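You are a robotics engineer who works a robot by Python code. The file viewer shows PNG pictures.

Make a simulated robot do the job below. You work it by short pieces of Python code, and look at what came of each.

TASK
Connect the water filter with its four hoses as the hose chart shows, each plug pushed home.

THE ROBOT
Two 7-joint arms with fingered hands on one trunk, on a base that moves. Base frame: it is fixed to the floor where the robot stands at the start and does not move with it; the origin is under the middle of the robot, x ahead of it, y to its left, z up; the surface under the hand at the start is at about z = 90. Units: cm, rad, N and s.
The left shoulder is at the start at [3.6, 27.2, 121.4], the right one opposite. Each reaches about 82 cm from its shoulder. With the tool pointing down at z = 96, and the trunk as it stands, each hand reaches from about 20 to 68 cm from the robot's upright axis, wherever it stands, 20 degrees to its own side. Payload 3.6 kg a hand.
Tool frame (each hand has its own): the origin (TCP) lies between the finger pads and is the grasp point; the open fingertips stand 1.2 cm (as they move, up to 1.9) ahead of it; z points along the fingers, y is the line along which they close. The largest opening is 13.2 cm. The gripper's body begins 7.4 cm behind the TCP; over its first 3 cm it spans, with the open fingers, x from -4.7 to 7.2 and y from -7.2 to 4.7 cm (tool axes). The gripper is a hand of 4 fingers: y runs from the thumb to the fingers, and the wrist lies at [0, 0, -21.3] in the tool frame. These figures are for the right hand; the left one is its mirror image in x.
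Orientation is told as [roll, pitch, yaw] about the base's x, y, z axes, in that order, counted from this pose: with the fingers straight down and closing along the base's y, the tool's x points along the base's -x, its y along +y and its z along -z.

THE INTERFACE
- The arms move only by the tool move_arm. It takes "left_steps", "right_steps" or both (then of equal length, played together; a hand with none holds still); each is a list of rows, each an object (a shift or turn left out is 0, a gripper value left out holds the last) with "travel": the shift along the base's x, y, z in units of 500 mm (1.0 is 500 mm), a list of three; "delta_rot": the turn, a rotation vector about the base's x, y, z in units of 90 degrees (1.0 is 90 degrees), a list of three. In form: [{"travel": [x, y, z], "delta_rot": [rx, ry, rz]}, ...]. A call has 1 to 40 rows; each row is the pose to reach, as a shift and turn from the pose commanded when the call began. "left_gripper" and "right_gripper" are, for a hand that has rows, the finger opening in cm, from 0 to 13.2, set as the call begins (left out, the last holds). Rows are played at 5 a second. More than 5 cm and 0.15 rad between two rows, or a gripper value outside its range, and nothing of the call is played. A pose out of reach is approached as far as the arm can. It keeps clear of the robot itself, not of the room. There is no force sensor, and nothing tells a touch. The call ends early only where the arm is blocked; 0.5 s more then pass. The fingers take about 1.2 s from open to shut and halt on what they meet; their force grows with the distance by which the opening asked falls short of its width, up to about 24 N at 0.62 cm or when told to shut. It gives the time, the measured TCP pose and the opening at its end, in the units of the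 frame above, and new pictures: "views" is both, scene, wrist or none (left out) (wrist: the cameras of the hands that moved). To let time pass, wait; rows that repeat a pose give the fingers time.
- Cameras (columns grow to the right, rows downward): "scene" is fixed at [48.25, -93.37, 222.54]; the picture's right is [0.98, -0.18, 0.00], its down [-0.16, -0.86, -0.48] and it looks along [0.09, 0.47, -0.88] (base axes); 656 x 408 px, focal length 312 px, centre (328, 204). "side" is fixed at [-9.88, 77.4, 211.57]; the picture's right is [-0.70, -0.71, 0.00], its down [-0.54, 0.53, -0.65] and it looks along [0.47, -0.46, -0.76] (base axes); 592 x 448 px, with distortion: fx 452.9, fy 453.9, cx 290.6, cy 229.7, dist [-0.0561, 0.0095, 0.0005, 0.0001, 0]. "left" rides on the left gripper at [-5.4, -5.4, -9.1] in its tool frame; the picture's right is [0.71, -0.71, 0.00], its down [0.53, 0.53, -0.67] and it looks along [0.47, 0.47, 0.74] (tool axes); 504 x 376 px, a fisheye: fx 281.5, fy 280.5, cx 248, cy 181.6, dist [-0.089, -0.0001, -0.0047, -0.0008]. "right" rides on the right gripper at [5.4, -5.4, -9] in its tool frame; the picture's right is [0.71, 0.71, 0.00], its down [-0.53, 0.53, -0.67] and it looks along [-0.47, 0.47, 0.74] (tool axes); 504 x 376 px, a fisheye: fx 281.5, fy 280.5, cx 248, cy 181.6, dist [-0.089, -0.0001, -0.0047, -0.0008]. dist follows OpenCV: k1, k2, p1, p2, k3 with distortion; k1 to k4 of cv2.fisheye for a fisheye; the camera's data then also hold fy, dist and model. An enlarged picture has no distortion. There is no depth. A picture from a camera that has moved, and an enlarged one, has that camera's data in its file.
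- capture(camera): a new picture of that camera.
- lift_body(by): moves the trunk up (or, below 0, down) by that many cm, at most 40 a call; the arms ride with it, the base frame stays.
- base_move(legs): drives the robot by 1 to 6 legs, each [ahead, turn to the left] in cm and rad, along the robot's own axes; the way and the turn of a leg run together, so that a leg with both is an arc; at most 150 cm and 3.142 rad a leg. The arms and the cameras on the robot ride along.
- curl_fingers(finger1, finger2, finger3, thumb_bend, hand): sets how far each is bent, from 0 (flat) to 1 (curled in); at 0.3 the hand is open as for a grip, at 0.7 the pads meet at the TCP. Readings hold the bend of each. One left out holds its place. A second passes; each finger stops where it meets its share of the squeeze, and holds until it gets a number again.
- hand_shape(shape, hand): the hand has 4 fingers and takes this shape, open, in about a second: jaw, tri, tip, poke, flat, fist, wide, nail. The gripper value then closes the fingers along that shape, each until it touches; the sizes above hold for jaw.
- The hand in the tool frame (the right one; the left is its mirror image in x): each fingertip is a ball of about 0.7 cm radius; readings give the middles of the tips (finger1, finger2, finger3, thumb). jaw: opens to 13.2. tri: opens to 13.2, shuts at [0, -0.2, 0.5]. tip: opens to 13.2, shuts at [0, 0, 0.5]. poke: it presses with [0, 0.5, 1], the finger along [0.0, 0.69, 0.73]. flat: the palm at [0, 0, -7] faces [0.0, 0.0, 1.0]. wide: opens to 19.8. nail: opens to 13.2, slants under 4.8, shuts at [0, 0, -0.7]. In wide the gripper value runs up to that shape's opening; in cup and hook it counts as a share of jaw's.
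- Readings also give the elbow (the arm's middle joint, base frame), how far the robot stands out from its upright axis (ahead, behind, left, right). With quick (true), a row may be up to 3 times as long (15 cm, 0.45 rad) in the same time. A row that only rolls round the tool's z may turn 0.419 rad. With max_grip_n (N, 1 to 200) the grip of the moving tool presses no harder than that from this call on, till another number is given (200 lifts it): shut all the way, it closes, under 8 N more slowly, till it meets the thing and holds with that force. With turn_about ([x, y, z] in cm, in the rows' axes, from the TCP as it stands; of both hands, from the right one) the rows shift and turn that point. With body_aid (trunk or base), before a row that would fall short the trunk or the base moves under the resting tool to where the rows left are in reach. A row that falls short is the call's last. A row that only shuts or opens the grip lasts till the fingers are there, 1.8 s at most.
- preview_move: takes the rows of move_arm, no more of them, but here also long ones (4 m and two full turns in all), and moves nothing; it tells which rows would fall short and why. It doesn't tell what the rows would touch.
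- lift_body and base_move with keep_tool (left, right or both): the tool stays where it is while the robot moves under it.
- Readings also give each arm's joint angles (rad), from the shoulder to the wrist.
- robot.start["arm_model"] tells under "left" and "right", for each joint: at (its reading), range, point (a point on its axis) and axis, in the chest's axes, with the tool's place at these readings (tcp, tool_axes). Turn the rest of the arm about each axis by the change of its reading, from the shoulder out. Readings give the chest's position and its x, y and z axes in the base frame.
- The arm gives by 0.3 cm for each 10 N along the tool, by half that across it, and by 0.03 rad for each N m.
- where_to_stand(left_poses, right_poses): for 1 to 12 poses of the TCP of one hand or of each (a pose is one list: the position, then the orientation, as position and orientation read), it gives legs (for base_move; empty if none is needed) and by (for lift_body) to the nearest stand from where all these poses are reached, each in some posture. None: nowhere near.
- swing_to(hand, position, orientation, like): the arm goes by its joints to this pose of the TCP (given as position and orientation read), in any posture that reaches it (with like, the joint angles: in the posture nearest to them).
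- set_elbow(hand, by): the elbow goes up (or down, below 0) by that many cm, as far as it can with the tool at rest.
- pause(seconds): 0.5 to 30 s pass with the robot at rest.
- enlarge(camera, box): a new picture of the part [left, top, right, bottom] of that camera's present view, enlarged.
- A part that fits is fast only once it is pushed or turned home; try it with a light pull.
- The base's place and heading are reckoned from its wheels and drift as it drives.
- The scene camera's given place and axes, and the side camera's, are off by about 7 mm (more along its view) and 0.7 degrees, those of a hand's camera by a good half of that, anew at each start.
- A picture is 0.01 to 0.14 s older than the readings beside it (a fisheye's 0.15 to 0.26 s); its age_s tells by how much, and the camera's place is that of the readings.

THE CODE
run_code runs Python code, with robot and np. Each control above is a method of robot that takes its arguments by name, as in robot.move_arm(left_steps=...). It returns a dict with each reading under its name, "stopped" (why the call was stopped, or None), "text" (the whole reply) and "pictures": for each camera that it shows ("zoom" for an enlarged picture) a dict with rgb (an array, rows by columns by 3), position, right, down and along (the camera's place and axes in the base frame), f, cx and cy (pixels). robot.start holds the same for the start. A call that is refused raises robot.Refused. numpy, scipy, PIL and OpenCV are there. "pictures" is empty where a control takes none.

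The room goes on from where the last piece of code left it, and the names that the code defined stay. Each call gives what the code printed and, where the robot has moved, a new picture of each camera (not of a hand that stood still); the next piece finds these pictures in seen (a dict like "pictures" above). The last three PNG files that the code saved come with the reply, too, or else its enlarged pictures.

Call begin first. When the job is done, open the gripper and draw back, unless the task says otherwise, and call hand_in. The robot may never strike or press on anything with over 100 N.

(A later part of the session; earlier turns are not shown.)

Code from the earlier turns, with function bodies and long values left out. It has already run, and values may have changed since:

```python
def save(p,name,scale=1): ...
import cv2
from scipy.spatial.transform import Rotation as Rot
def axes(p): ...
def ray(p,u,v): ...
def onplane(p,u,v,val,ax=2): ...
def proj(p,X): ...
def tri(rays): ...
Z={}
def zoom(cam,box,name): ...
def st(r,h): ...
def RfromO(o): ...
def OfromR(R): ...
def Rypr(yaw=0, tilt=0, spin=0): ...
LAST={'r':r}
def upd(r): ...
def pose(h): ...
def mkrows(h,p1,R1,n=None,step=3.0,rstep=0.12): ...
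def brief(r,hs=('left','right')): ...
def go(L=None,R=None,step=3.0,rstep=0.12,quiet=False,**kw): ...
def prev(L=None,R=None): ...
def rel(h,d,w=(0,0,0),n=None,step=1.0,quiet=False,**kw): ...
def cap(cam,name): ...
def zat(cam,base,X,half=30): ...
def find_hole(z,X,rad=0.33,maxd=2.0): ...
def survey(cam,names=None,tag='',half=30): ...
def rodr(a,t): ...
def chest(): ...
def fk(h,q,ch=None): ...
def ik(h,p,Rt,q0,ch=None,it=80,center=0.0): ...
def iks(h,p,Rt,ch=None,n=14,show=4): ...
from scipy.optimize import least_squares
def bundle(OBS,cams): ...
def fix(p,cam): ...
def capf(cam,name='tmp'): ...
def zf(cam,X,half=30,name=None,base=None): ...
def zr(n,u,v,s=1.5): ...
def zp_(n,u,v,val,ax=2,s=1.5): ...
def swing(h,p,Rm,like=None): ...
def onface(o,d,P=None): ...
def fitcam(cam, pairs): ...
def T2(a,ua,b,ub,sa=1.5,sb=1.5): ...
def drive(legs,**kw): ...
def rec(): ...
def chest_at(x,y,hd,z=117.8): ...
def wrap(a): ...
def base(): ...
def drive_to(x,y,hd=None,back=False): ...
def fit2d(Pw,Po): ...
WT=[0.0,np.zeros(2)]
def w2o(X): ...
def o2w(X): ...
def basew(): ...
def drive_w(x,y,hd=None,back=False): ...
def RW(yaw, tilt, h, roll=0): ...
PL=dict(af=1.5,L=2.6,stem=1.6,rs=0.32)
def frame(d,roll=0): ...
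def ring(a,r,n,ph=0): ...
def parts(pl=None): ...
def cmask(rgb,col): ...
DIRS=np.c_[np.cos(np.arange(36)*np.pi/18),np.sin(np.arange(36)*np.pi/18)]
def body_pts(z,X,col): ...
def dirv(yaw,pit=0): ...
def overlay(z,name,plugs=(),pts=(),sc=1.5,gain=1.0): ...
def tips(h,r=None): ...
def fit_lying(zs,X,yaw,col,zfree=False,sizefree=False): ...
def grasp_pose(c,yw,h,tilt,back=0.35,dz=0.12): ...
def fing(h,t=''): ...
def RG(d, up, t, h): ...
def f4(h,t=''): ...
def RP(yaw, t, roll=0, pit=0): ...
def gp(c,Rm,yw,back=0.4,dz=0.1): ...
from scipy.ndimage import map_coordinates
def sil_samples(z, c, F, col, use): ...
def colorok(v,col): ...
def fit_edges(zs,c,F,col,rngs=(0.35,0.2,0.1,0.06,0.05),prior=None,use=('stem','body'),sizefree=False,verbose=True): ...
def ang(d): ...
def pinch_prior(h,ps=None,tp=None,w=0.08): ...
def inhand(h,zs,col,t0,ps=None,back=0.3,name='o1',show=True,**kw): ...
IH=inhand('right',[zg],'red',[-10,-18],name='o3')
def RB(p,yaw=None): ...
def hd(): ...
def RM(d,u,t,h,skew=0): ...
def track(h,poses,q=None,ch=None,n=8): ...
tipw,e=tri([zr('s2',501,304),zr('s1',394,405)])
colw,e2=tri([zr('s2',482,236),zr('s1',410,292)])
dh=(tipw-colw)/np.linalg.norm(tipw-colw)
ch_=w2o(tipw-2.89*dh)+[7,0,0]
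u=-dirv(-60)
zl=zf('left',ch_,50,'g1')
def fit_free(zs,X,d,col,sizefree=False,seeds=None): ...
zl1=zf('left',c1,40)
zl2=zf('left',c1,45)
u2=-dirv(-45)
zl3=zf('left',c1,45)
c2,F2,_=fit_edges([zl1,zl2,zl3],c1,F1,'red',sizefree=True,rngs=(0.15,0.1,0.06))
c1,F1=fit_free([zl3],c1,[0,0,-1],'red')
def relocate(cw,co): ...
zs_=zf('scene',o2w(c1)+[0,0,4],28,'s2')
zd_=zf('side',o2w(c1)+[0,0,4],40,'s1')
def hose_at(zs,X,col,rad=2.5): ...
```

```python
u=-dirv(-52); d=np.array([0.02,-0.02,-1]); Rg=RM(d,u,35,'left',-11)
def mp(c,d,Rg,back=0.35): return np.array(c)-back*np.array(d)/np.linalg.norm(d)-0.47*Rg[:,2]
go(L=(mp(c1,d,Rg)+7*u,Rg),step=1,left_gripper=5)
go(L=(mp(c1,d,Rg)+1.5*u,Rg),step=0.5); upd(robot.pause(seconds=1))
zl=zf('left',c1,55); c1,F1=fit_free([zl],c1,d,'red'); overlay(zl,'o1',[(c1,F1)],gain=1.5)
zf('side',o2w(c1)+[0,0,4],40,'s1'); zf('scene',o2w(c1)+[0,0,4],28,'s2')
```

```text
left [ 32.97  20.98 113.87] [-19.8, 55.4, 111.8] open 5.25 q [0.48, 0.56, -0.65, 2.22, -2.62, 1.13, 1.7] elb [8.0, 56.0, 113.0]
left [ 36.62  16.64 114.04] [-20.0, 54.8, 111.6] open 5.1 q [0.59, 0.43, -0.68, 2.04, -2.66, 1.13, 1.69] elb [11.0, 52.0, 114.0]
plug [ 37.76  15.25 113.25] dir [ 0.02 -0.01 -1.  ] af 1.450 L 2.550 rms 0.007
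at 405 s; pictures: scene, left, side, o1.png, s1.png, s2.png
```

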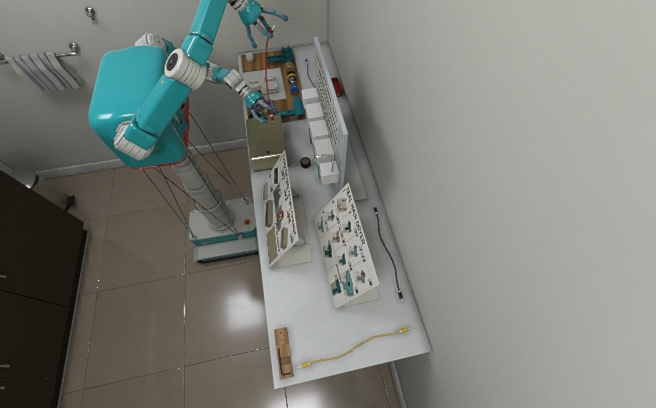

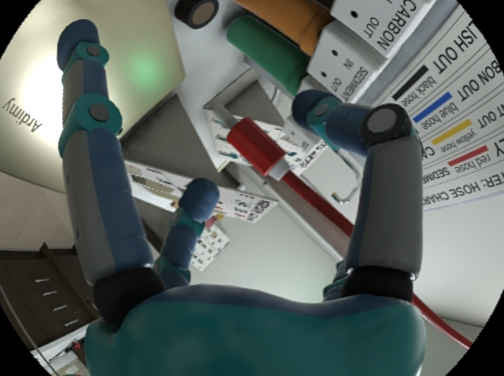

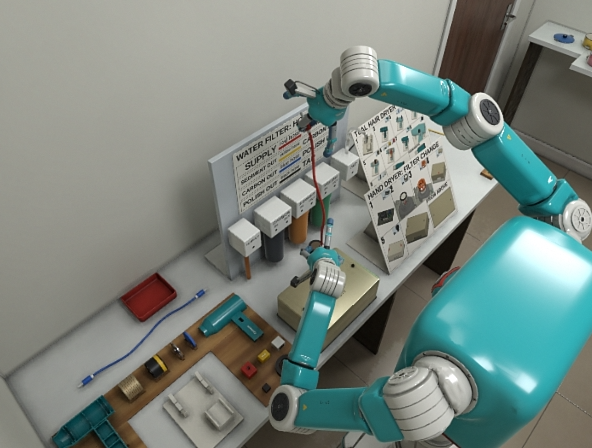

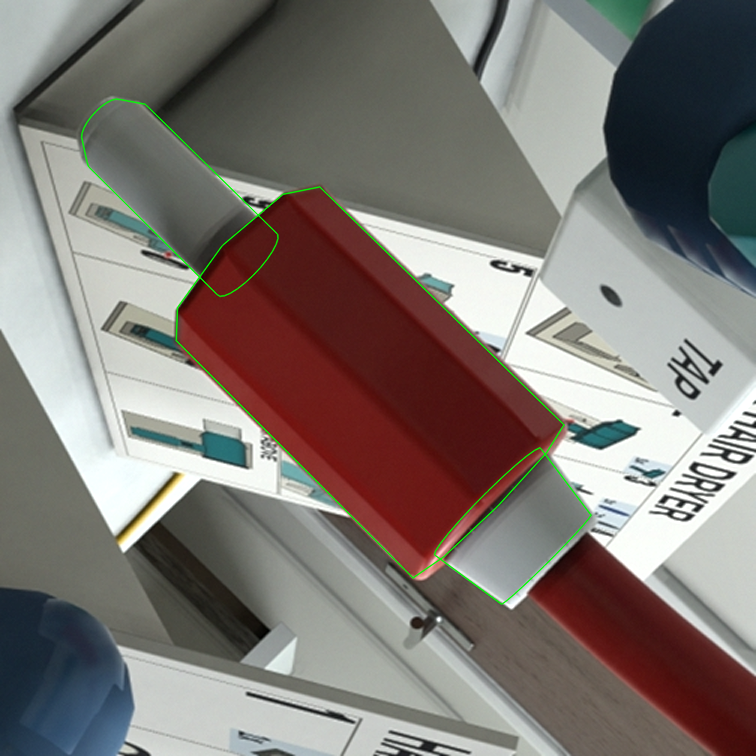

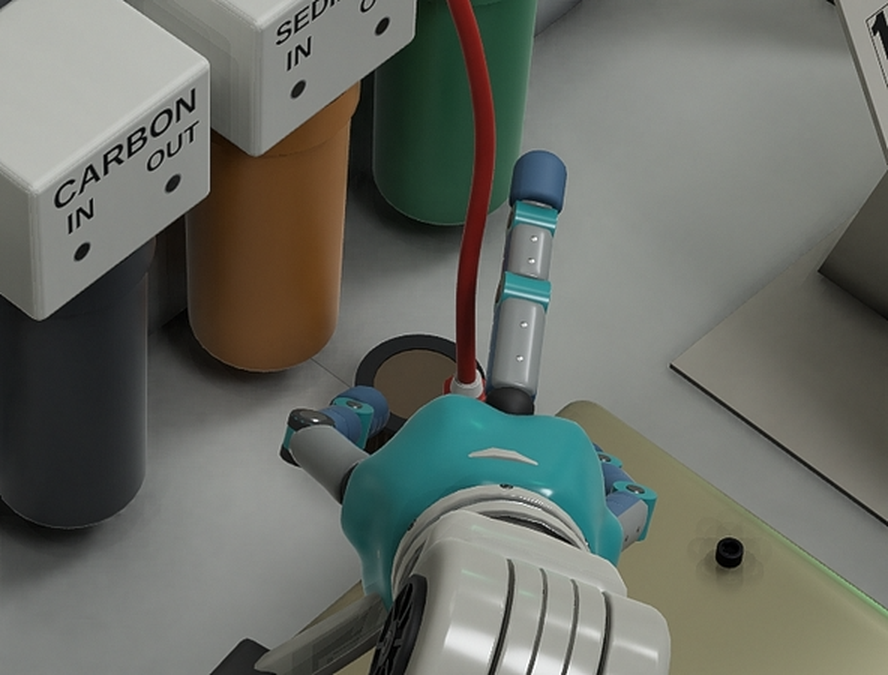

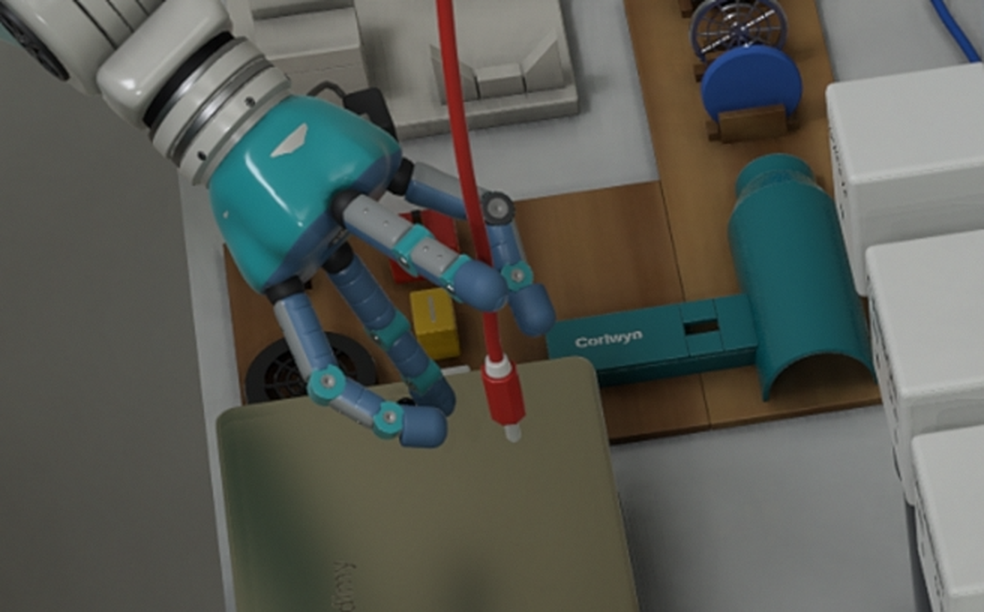

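```python
Rg=RM(F1[:,0],u,35,'left',-9)
go(L=(mp(c1,F1[:,0],Rg),Rg),step=0.4,left_gripper=3.6); upd(robot.pause(seconds=0.7))
zl=zf('left',c1,60); c2,F2=fit_free([zl],c1,d,'red'); overlay(zl,'o1',[(c2,F2)],gain=1.5)
p,Rm=pose('left'); print('plug in tool',Rm.T@(c2-p),Rm.T@F2[:,0]); e=mp(c2,F2[:,0],Rm)-p; print('err',e)
if np.linalg.norm(e)>0.12 and np.linalg.norm(e)<1: rel('left',e,step=0.3)
upd(robot.move_arm(left_steps=[{}]*3,left_gripper=0)); f4('left'); upd(robot.pause(seconds=0.7)); f4('left')
zl=zf('left',pose('left')[0]+[0,0,-1.2],60)
def inhand(h,zs,col,t0,ps=None,back=0.3,name='o1',show=True,sides=(0,),rolls=(0,11,22,34),**kw):
    p,Rm=ps or pose(h); sg=1 if h=='right' else -1; best=None
    tp=np.array(LAST['r'][h+'_fingertips']); y0=(tp[1,1]+tp[3,1])/2
    def pri(c,F):
        ct=Rm.T@(c-p); d=Rm.T@F[:,0]; q=ct+((np.array([0,y0,0.47])-ct)@d)*d; return [(q[1]-y0)/0.06]
    for t in np.atleast_1d(t0):
     for sd in sides:
      d=Rm@np.array([sg*np.cos(np.radians(t)),np.sin(np.radians(sd)),np.sin(np.radians(t))]); d/=np.linalg.norm(d); up=np.cross(d,Rm[:,1]); up/=np.linalg.norm(up)
      for ro in rolls:
        F=np.array([d,np.cross(up,d),up]).T@Rot.from_euler('x',ro,degrees=True).as_matrix()
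        o=fit_edges(zs,p+0.47*Rm[:,2]+back*d,F,col,prior=pri,verbose=False,**kw)
        o=fit_edges(zs,o[0],o[1],col,prior=pri,verbose=False,rngs=(0.18,0.1,0.05))
        if best is None or o[2]>best[2]: best=o
    c,F,inl=best; ct=Rm.T@(c-p); dt=Rm.T@F[:,0]; e=np.array([0,0,0.47])-ct
    print(h,'inl',inl,'centre(tool)',ct,'tilt %.1f side %.1f'%(np.degrees(np.arctan2(dt[2],sg*dt[0])),np.degrees(np.arcsin(dt[1]))),'back %.2f'%(-e@dt),'tip(tool)',ct+dt*(PL['L']/2+PL['stem']))
    if show:
        for i,z in enumerate(zs): overlay(z,name+'_%d'%i,[(c,F)],gain=1.4)
    return ct,Rm.T@F
IHL=inhand('left',[zl],'red',[35],sides=(-8,0,8),name='o2')
```

```text
left [ 37.61  15.46 113.87] [-16.5, 54.9, 115.0] open 3.52 q [0.63, 0.4, -0.69, 1.98, -2.64, 1.13, 1.71] elb [12.0, 51.0, 114.0]
plug [ 37.77  15.19 113.31] dir [ 0.02 -0.01 -1.  ] af 1.450 L 2.550 rms 0.007
plug in tool [-0.29  0.12  0.72] [-0.81  0.16  0.57]
err [-0.02 -0.07 -0.05]
 open 0.01 [0.06, 0.71, 0.08, 0.7] [[-9.56, -0.04, -0.82], [-0.02, 0.47, 0.33], [9.39, -0.07, -0.56], [0.03, -0.46, 0.44]]
 open 0.01 [0.18, 0.72, 0.19, 0.7] [[-8.41, 0.02, -0.05], [-0.01, 0.35, 0.37], [8.36, -0.02, 0.03], [-0.02, -0.29, 0.41]]
left inl 33 centre(tool) [-0.08 -0.16  1.33] tilt 4.5 side -1.9 back 0.15 tip(tool) [-2.94 -0.26  1.56]
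at 410 s; pictures: scene, left, side, o1.png, o2_0.png
```

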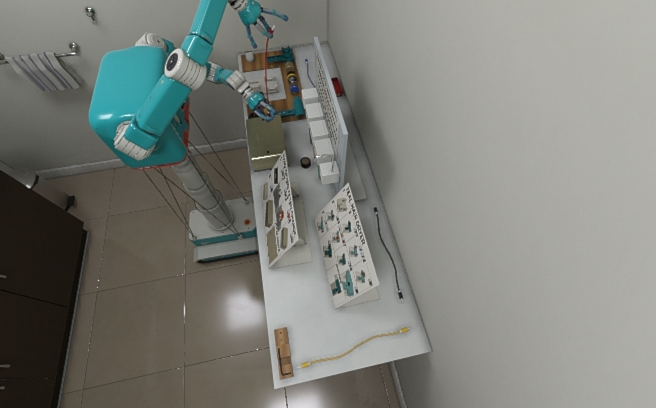

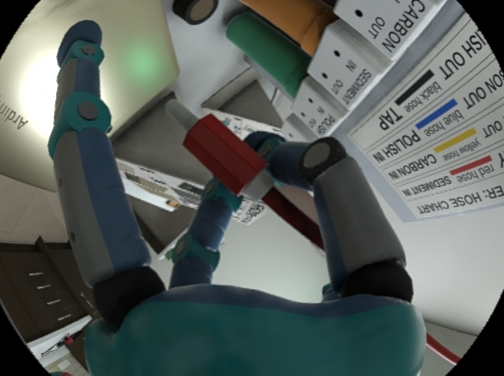

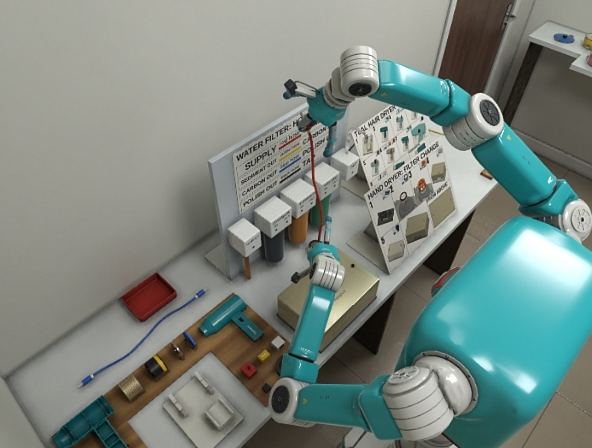

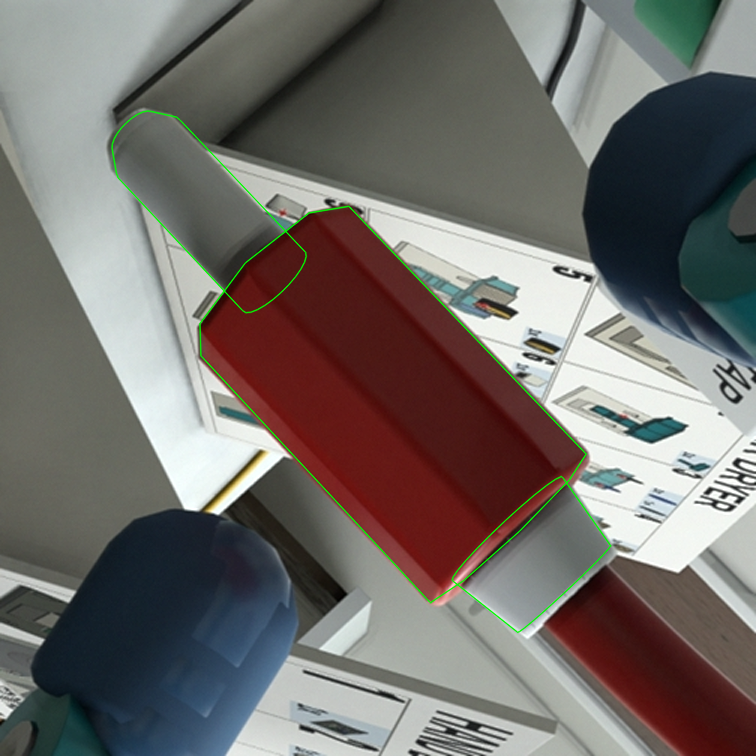

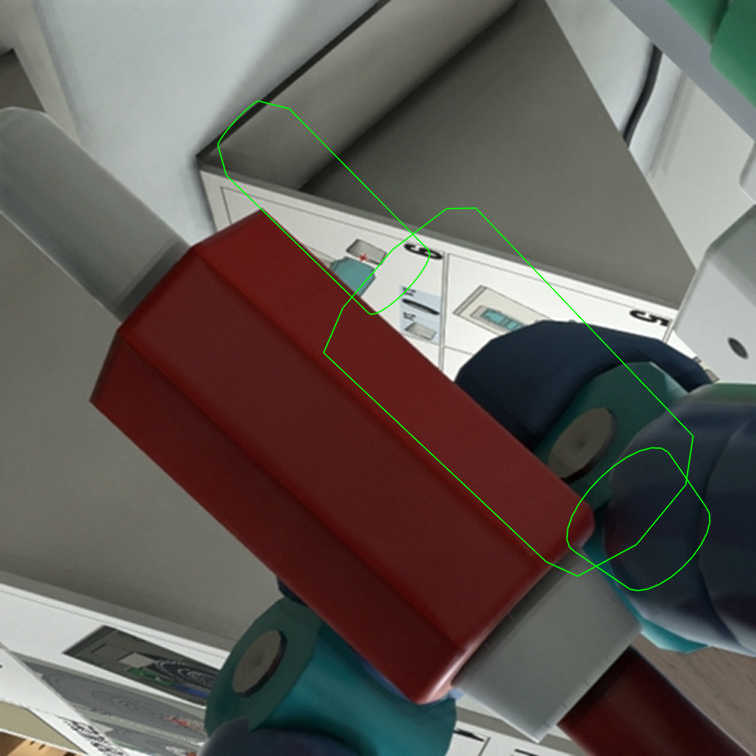

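```python
upd(robot.move_arm(left_steps=[{}]*3,left_gripper=3.6)); upd(robot.pause(seconds=3))
zl=zf('left',c1,60); c2,F2=fit_free([zl],c1,d,'red')
p,Rm=pose('left'); print('plug in tool',Rm.T@(c2-p),Rm.T@F2[:,0])
def roll_in(Rm,F): y=F.T@Rm[:,1]; return np.degrees(np.arctan2(y[2],y[1]))%45
print('roll',roll_in(Rm,F2),'right hand roll',roll_in(np.eye(3),IH[1]))
e=mp(c2,F2[:,0],Rm)+0.15*u-p; print('err',e); rel('left',e,step=0.3)
upd(robot.move_arm(left_steps=[{}]*2,left_gripper=2.4)); upd(robot.pause(seconds=0.5)); f4('left')
zf('left',c2,60,'g1')
upd(robot.move_arm(left_steps=[{}]*4,left_gripper=0,max_grip_n=4)); f4('left'); upd(robot.pause(seconds=0.7)); f4('left')
zf('left',c2,60,'g2')
```

```text
plug [ 37.77  16.63 113.23] dir [-0.01 -0.02 -1.  ] af 1.450 L 2.550 rms 0.010
plug in tool [-1.12 -0.75 -0.08] [-0.81  0.18  0.55]
roll 17.914891350699946 right hand roll 40.66665790318273
err [-0.1   1.49 -0.14]
left [ 37.35  17.06 113.69] [-16.7, 54.9, 114.6] open 3.7 q [0.61, 0.44, -0.67, 2.01, -2.61, 1.12, 1.69] elb [11.0, 52.0, 114.0]
 open 2.17 [0.18, 0.66, 0.13, 0.63] [[-8.37, -0.03, -0.06], [-0.03, 1.42, 0.4], [8.83, -0.03, -0.35], [0.07, -1.58, 0.42]]
 open 0.85 [0.15, 0.66, 0.16, 0.67] [[-8.71, -0.02, -0.16], [0.01, 1.3, 0.58], [8.45, -0.05, -0.04], [0.03, -1.19, 0.54]]
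 open 0.78 [0.16, 0.66, 0.13, 0.68] [[-8.71, -0.02, -0.16], [0.01, 1.3, 0.58], [8.91, -0.04, -0.49], [0.03, -1.19, 0.54]]
at 420 s; pictures: scene, left, side, g1.png, g2.png
```

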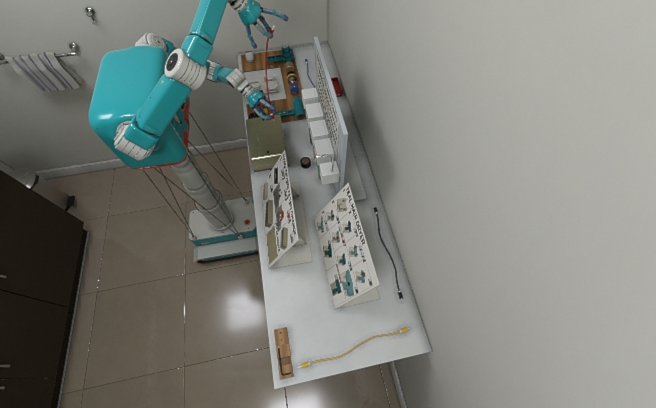

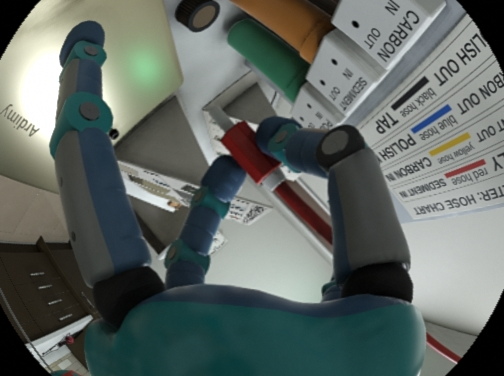

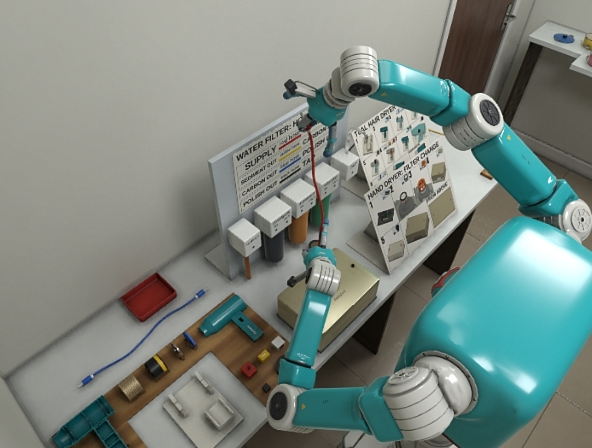

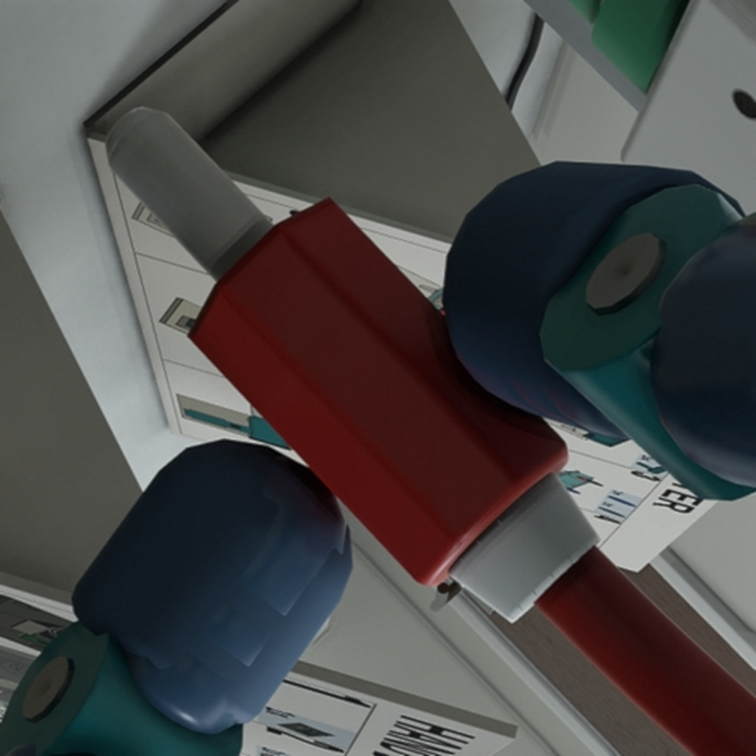

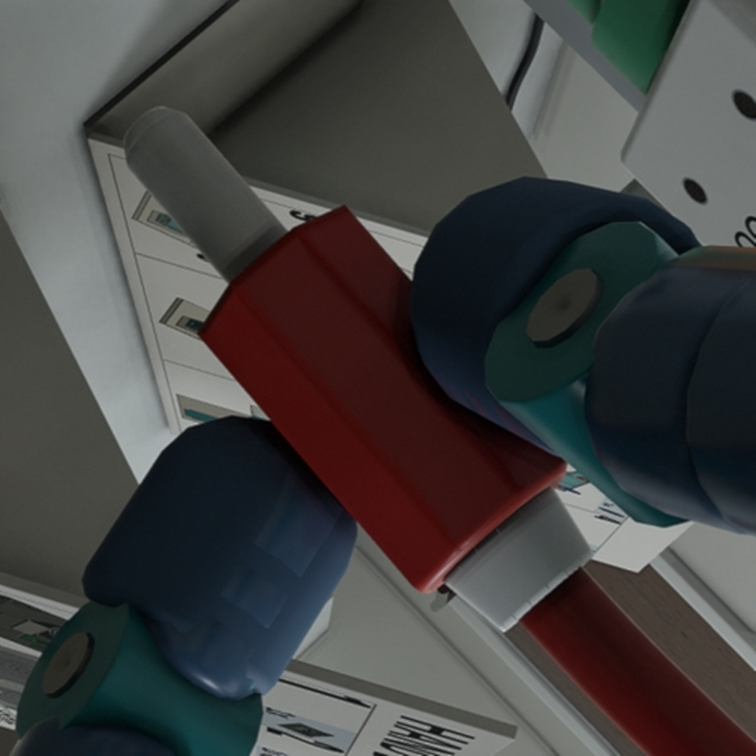

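```python
def ih(h,col,t0,name='o1',half=60,**kw):
    p,Rm=pose(h); sg=1 if h=='right' else -1; t=np.radians(np.mean(t0))
    z=zf(h,p+Rm@np.array([sg*1.0*np.cos(t),0,0.47+1.0*np.sin(t)]),half); Z['ih_'+h]=z
    return inhand(h,[z],col,t0,name=name,**kw)
IHL=ih('left','red',[35],'o1')
for n in (8,14,24):
    upd(robot.move_arm(left_steps=[{}]*3,left_gripper=0,max_grip_n=n)); f4('left',n)
    IHL=ih('left','red',[35],'o%d'%n)
```

```text
left inl 61 centre(tool) [0.05 0.06 0.98] tilt 25.4 side 0.1 back 0.17 tip(tool) [-2.54  0.06  2.21]
8 open 0.0 [0.08, 0.7, 0.08, 0.7] [[-9.42, 0.01, -0.78], [0.01, 0.57, 0.5], [9.39, 0.0, -0.7], [-0.02, -0.58, 0.5]]
left inl 35 centre(tool) [-0.38 -1.12 -1.03] tilt 4.1 side -3.1 back 0.33 tip(tool) [-3.24 -1.27 -0.82]
14 open 0.0 [0.27, 0.71, 0.2, 0.7] [[-7.55, 0.0, 0.43], [-0.07, 0.42, 0.47], [8.16, 0.02, 0.18], [0.0, -0.33, 0.54]]
left inl 31 centre(tool) [-0.01  0.03  0.79] tilt 14.4 side 0.5 back 0.09 tip(tool) [-2.8   0.05  1.5 ]
24 open 0.0 [0.27, 0.71, 0.2, 0.7] [[-7.55, 0.0, 0.43], [-0.07, 0.42, 0.47], [8.16, 0.02, 0.18], [0.0, -0.33, 0.54]]
left inl 36 centre(tool) [-0.69 -0.77 -0.03] tilt -24.1 side -11.4 back 0.97 tip(tool) [-3.26 -1.34 -1.18]
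at 429 s; pictures: scene, left, side, o8_0.png, o14_0.png, o24_0.png
```

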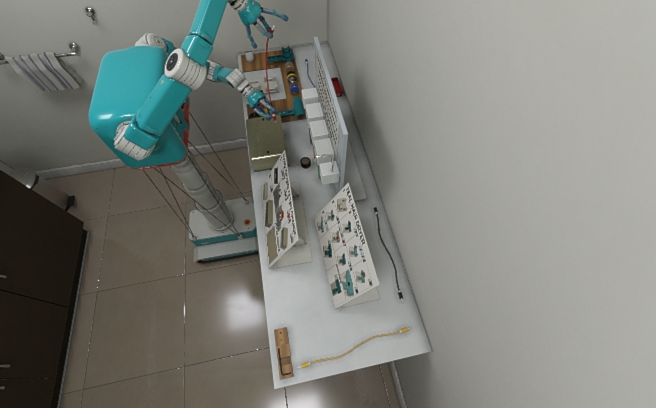

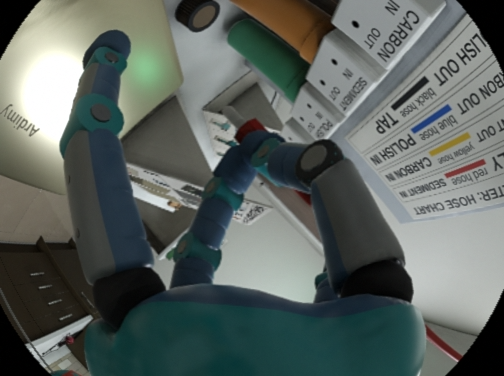

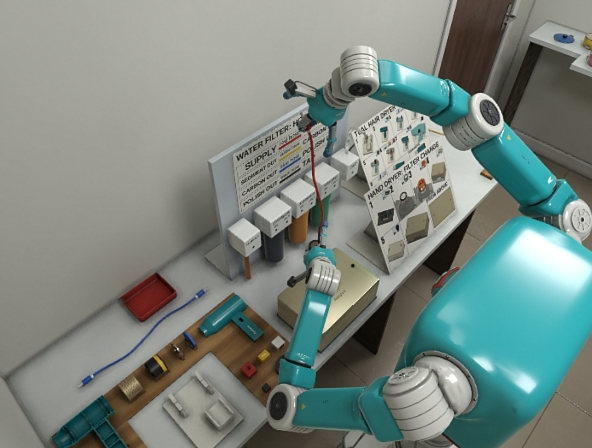

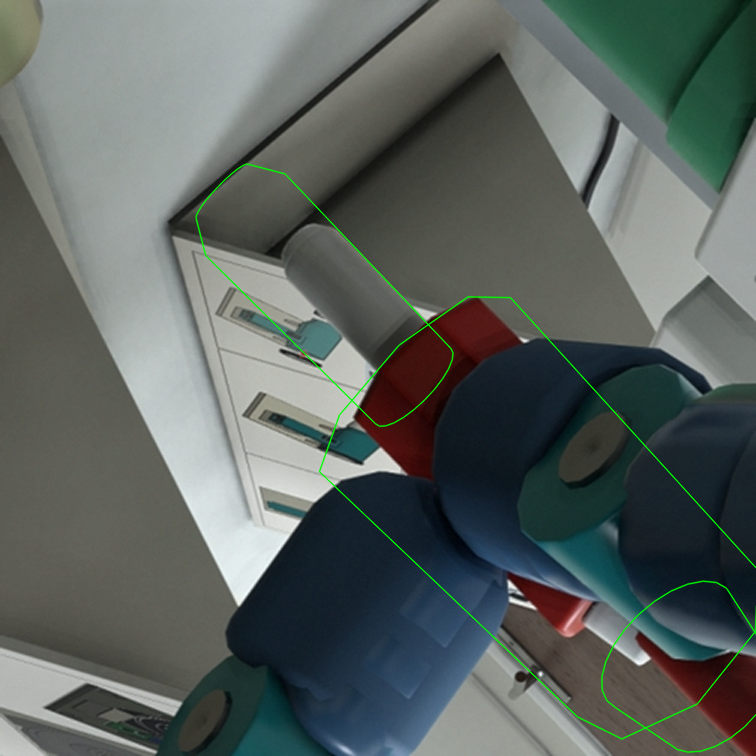

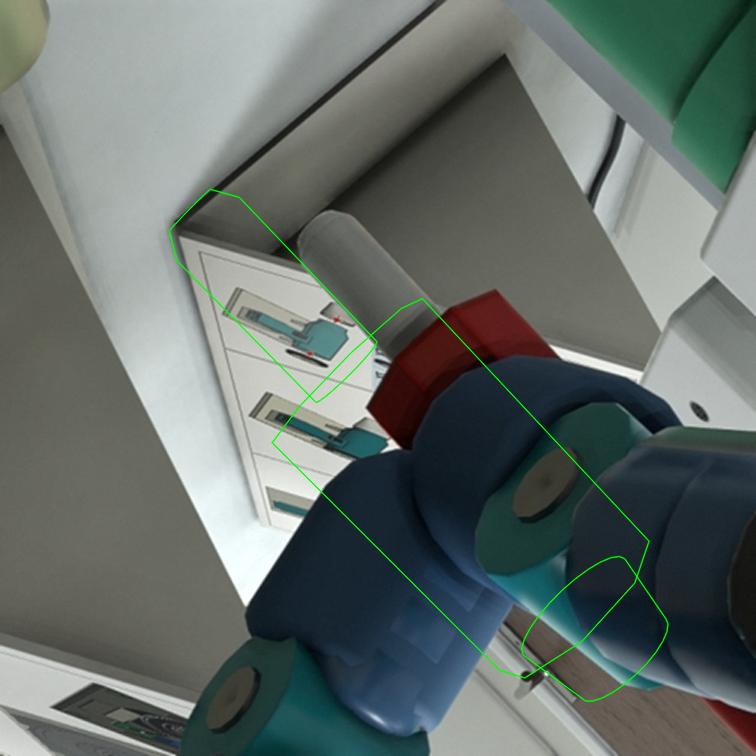

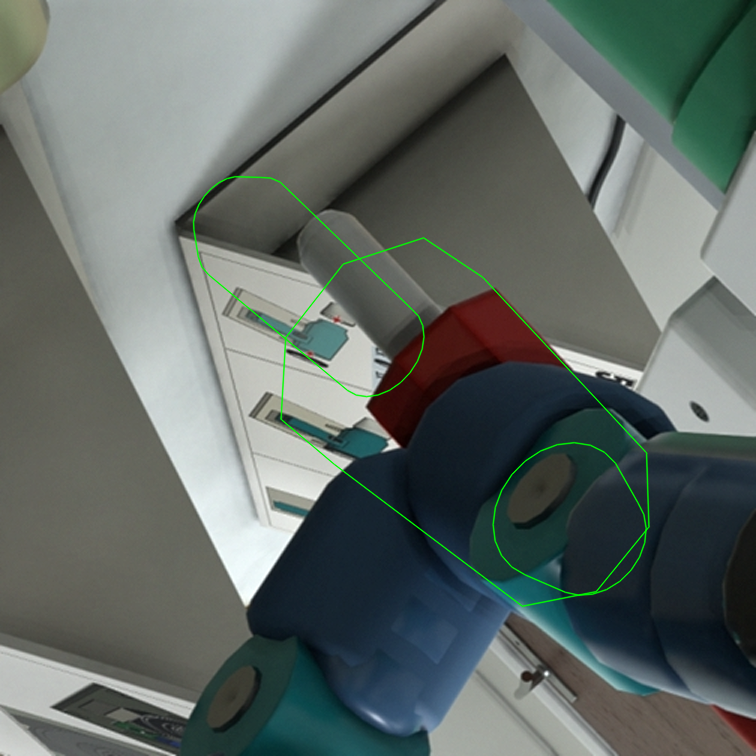

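```python
upd(robot.move_arm(left_steps=[{}]*3,left_gripper=5,max_grip_n=200))
rel('left',6*u,step=1)
Rg=RM([0,0,-1],u,0,'left',0)
go(L=(c1+4*u+[0,0,0.3],Rg),step=1); upd(robot.pause(seconds=2))
zl=zf('left',c1,55); c1,F1=fit_free([zl],c1,[0,0,-1],'red')
Rg=RM(F1[:,0],u,0,'left',0)
go(L=(mp(c1,F1[:,0],Rg)+0.1*u,Rg),step=0.5,left_gripper=3.6); upd(robot.pause(seconds=1))
def rel_plug(h,c,d,col,name='o1',half=60):
    z=zf(h,c,half); c2,F2=fit_free([z],c,d,col); overlay(z,name,[(c2,F2)],gain=1.5)
    p,Rm=pose(h); ct=Rm.T@(c2-p); dt=Rm.T@F2[:,0]; e=ct-[0,0,0.47]; print('plug in tool',ct,dt,'off-axis',e-(e@dt)*dt,'roll',round(roll_in(Rm,F2),1)); return c2,F2
c2,F2=rel_plug('left',c1,F1[:,0],'red')
```

```text
left [ 33.73  21.78 113.79] [-16.7, 55.0, 114.6] open 4.91 q [0.49, 0.58, -0.62, 2.2, -2.57, 1.13, 1.7] elb [8.0, 57.0, 113.0]
left [ 35.48  18.28 113.41] [145.5, 89.7, -86.4] open 4.91 q [0.31, 0.53, -0.7, 1.93, -2.41, 0.19, 1.46] elb [3.0, 56.0, 110.0]
plug [ 38.41  15.94 113.56] dir [ 0.05 -0.14 -0.99] af 1.450 L 2.550 rms 0.017
left [ 38.15  16.35 113.88] [161.3, 81.9, -70.7] open 3.73 q [0.42, 0.5, -0.8, 1.75, -2.34, -0.05, 1.46] elb [6.0, 55.0, 111.0]
plug [ 38.16  16.38 113.49] dir [-0.02 -0.05 -1.  ] af 1.450 L 2.550 rms 0.021
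plug in tool [-0.38 -0.01 -0.04] [-0.99 -0.   -0.1 ] off-axis [ 0.05 -0.01 -0.47] roll 23.6
at 440 s; pictures: scene, left, side, o1.png
```

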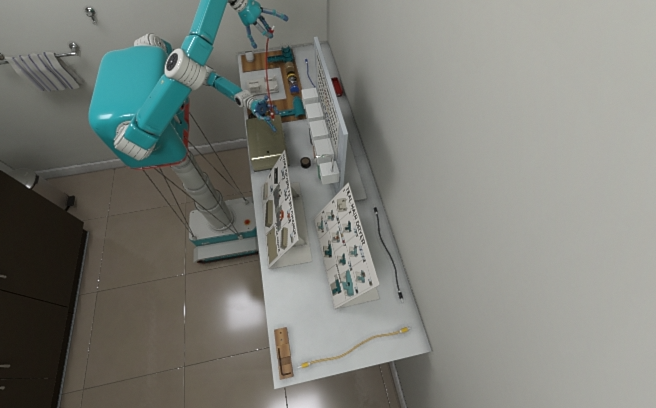

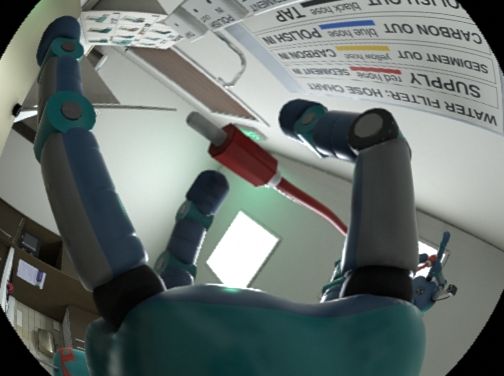

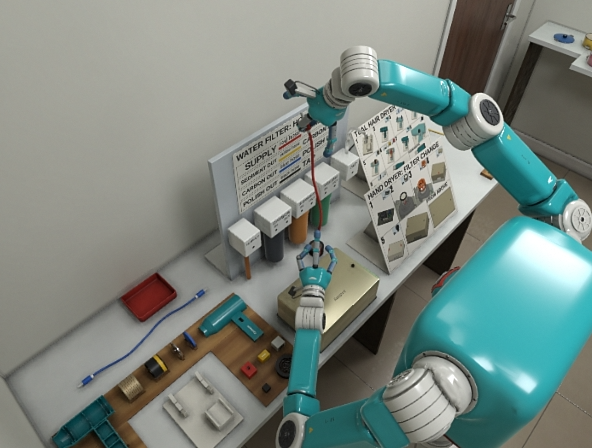

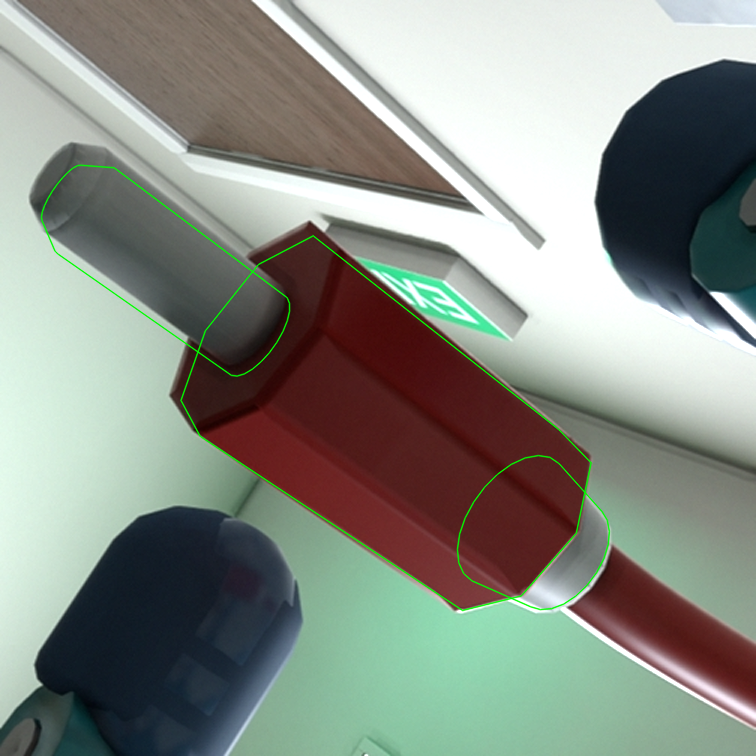

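```python
def cmask(rgb,col):
    a=cv2.GaussianBlur(np.array(rgb).astype(np.float32),(0,0),1.0); R,G,B=a[...,0],a[...,1],a[...,2]
    if col=='red': m=(R>1.42*G+3)&(R>1.38*B+1)
    elif col=='yellow': m=(R>1.7*B+6)&(G>1.5*B+4)
    elif col=='blue': m=(B>1.9*R+4)&(B>1.6*G)
    elif col=='black': m=a.max(2)<0.33*np.median(a.max(2))
    return cv2.morphologyEx(m.astype(np.uint8),cv2.MORPH_OPEN,np.ones((3,3),np.uint8))
def best_edges(zs,c,F,col,prior=None,n=10,seed=0):
    rng=np.random.default_rng(seed); best=None
    for i in range(n):
        Fi=F if i==0 else Rot.from_rotvec(rng.normal(0,0.05,3)).as_matrix()@F@Rot.from_rotvec([rng.uniform(-.39,.39),0,0]).as_matrix()
        o=fit_edges(zs,c+(rng.normal(0,0.05,3) if i else 0),Fi,col,rngs=(0.3,0.2,0.12,0.08,0.05,0.05),prior=prior,verbose=False)
        if best is None or o[2]>best[2]: best=o
    return best
def rel_plug(h,c,d,col,name='o1',half=60):
    z=zf(h,c,half); Z['rp']=z; c2,F2=fit_free([z],c,d,col); p,Rm=pose(h)
    def rep(t,c2,F2): ct=Rm.T@(c2-p); dt=Rm.T@F2[:,0]; e=ct-[0,0,0.47]; print(t,'plug in tool',ct,dt,'off-axis',e-(e@dt)*dt,'roll',round(roll_in(Rm,F2),1))
    rep('mask',c2,F2); c3,F3,inl=best_edges([z],c2,F2,col); rep('edge %d'%inl,c3,F3); overlay(z,name,[(c3,F3)],gain=1.5); return c3,F3
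c2,F2=rel_plug('left',c2,F2[:,0],'red')
print(fit_edges([Z['rp']],c2,F2,'red',sizefree=True,rngs=(0.08,0.05))[2])
for z in (zl1,zl2,zl3): o=fit_free([z],c1,[0,0,-1],'red'); o=best_edges([z],*o,'red'); print(o[0],o[1][:,0],o[2])
```

```text
plug [ 38.16  16.36 113.5 ] dir [-0.02 -0.05 -1.  ] af 1.450 L 2.550 rms 0.020
mask plug in tool [-0.37 -0.   -0.03] [-0.99 -0.   -0.11] off-axis [ 0.05  0.   -0.45] roll 23.8
edge 114 plug in tool [-0.52 -0.09 -0.18] [-1.   -0.01 -0.07] off-axis [ 0.04 -0.08 -0.61] roll 26.4
fit n [(39, 72)] inl 107 c [ 38.16  16.44 113.41] dir [110.8 -88. ] [ 0.04  0.03  0.06 -0.04]
107
plug [ 37.72  15.33 113.44] dir [ 0.03 -0.03 -1.  ] af 1.450 L 2.550 rms 0.009
[ 37.61  15.65 113.49] [ 0.02 -0.01 -1.  ] 119
plug [ 37.7   15.55 113.34] dir [ 0.   -0.01 -1.  ] af 1.450 L 2.550 rms 0.012
[ 37.73  15.61 113.34] [ 0. -0. -1.] 130
plug [ 37.7   15.27 113.36] dir [ 0.06 -0.05 -1.  ] af 1.450 L 2.550 rms 0.007
[ 37.68  15.27 113.33] [ 0.01  0.01 -1.  ] 111
at 440 s; pictures: o1.png
```

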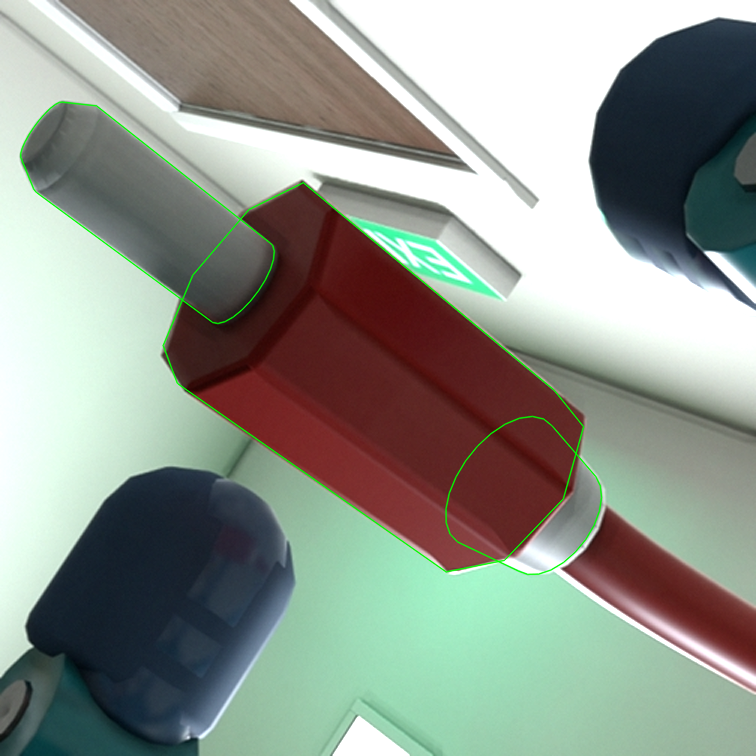

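```python
PLM=dict(af=1.45,L=2.55,stem=1.62,rs=0.3175); PLE=dict(af=1.478,L=2.58,stem=1.62,rs=0.3175)
_ff=fit_free; _fl=fit_lying
def fit_free(*a,**k):
    PL.update(PLM)
    try: return _ff(*a,**k)
    finally: PL.update(PLE)
def fit_lying(*a,**k):
    PL.update(PLM)
    try: return _fl(*a,**k)
    finally: PL.update(PLE)
PL.update(PLE)
Rm=pose('left')[1]
rel('left',-0.55*Rm[:,2],step=0.2); upd(robot.move_arm(left_steps=[{}]*2,left_gripper=2.8)); upd(robot.pause(seconds=1))
c2,F2=rel_plug('left',c2,F2[:,0],'red')
```

```text
left [ 37.81  16.75 113.78] [161.2, 81.9, -70.6] open 3.71 q [0.41, 0.51, -0.8, 1.77, -2.34, -0.05, 1.46] elb [6.0, 55.0, 111.0]
plug [ 38.11  16.34 113.5 ] dir [-0.02 -0.02 -1.  ] af 1.450 L 2.550 rms 0.018
mask plug in tool [-0.36 -0.01  0.46] [-0.99 -0.02 -0.13] off-axis [-0.01 -0.01  0.04] roll 23.1
edge 124 plug in tool [-0.44 -0.04  0.42] [-1.   -0.02 -0.1 ] off-axis [ 0.   -0.03 -0.01] roll 23.8
at 444 s; pictures: scene, left, side, o1.png
```

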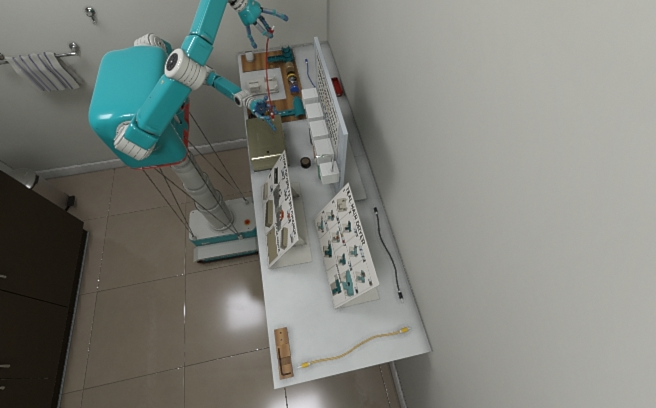

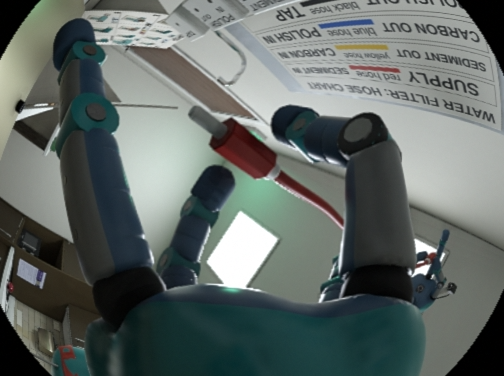

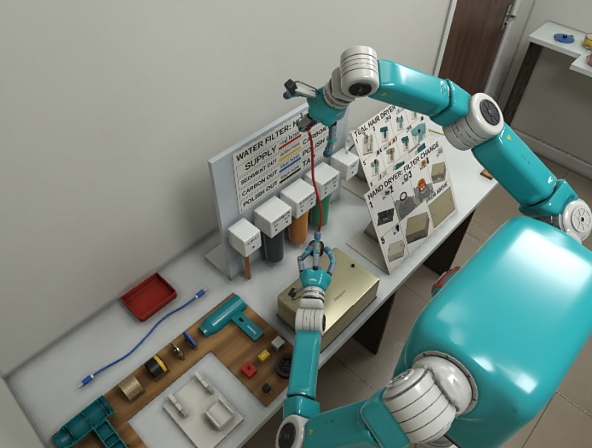

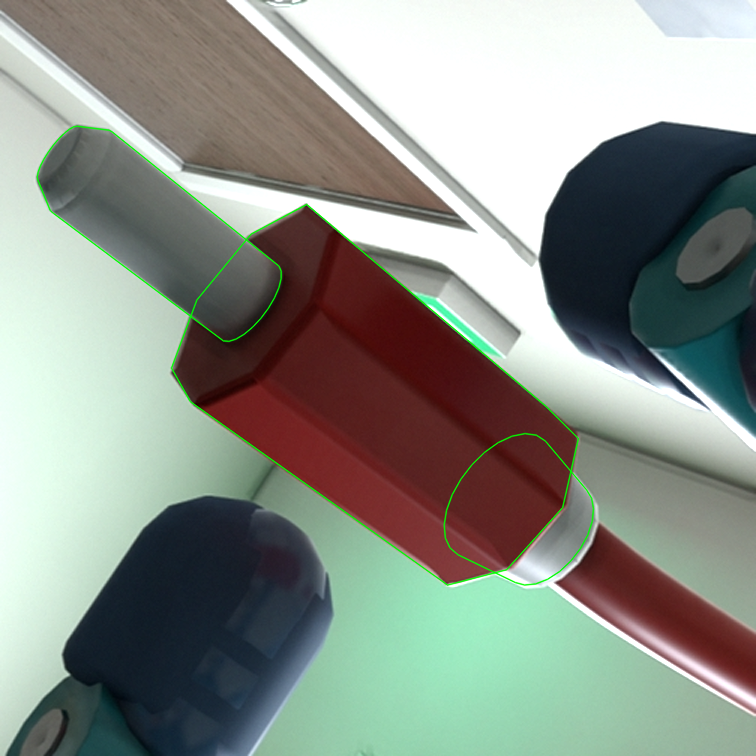

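```python
IHS={}
def track_ih(h,col,name=None,n=5,init=None,half=60):
    p,Rm=pose(h); ct,Ft=init or IHS[h]; c=p+Rm@ct; F=Rm@Ft
    z=zf(h,c+0.7*F[:,0],half); Z['ih_'+h]=z; c,F,inl=best_edges([z],c,F,col,n=n)
    ct=Rm.T@(c-p); Ft=Rm.T@F; dt=Ft[:,0]; e=ct-[0,0,0.47]; sg=1 if h=='right' else -1; tp=LAST['r'][h+'_fingertips']
    print(h,'inl',inl,'c',ct,'tilt %.1f side %.1f back %.2f'%(np.degrees(np.arctan2(dt[2],sg*dt[0])),np.degrees(np.arcsin(dt[1])),e@dt),'off',e-(e@dt)*dt,'roll %.0f'%roll_in(np.eye(3),Ft),'tips',tp[1][1:],tp[3][1:])
    if name: overlay(z,name,[(c,F)],gain=1.5)
    IHS[h]=(ct,Ft); return ct,Ft
rel('left',-0.08*Rm[:,2]); p,Rm=pose('left'); IHS['left']=(Rm.T@(c2-p),Rm.T@F2)
upd(robot.move_arm(left_steps=[{}]*4,left_gripper=0,max_grip_n=4)); track_ih('left','red','o1')
upd(robot.pause(seconds=2)); track_ih('left','red')
for n in (7,12,24):
    upd(robot.move_arm(left_steps=[{}]*3,left_gripper=0,max_grip_n=n)); print(n); track_ih('left','red','o2')
upd(robot.pause(seconds=2)); track_ih('left','red','o3')
```

```text
left [ 37.56  16.76 113.84] [161.1, 81.9, -70.8] open 2.79 q [0.41, 0.51, -0.8, 1.77, -2.34, -0.05, 1.46] elb [5.0, 55.0, 111.0]
left inl 108 c [-0.45  0.18  0.82] tilt -4.8 side -0.8 back 0.41 off [-0.03  0.18  0.38] roll 25 tips [1.41, 0.55] [-1.16, 0.62]
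left inl 108 c [-0.44  0.18  0.82] tilt -4.8 side -0.7 back 0.41 off [-0.03  0.19  0.39] roll 25 tips [1.41, 0.55] [-1.16, 0.62]
7
left inl 108 c [-0.46  0.11  0.8 ] tilt -5.7 side -1.2 back 0.42 off [-0.04  0.12  0.37] roll 24 tips [1.34, 0.6] [-1.16, 0.62]
12
left inl 105 c [-0.45  0.15  0.83] tilt -5.1 side -0.5 back 0.41 off [-0.04  0.15  0.4 ] roll 25 tips [1.34, 0.6] [-1.1, 0.53]
24
left inl 104 c [-0.44  0.22  0.77] tilt -5.2 side -0.5 back 0.41 off [-0.03  0.22  0.34] roll 24 tips [1.3, 0.55] [-1.04, 0.53]
left inl 104 c [-0.45  0.2   0.76] tilt -5.4 side -0.6 back 0.42 off [-0.03  0.2   0.33] roll 24 tips [1.22, 0.49] [-1.04, 0.53]
at 454 s; pictures: scene, left, side, o1.png, o2.png, o3.png
```

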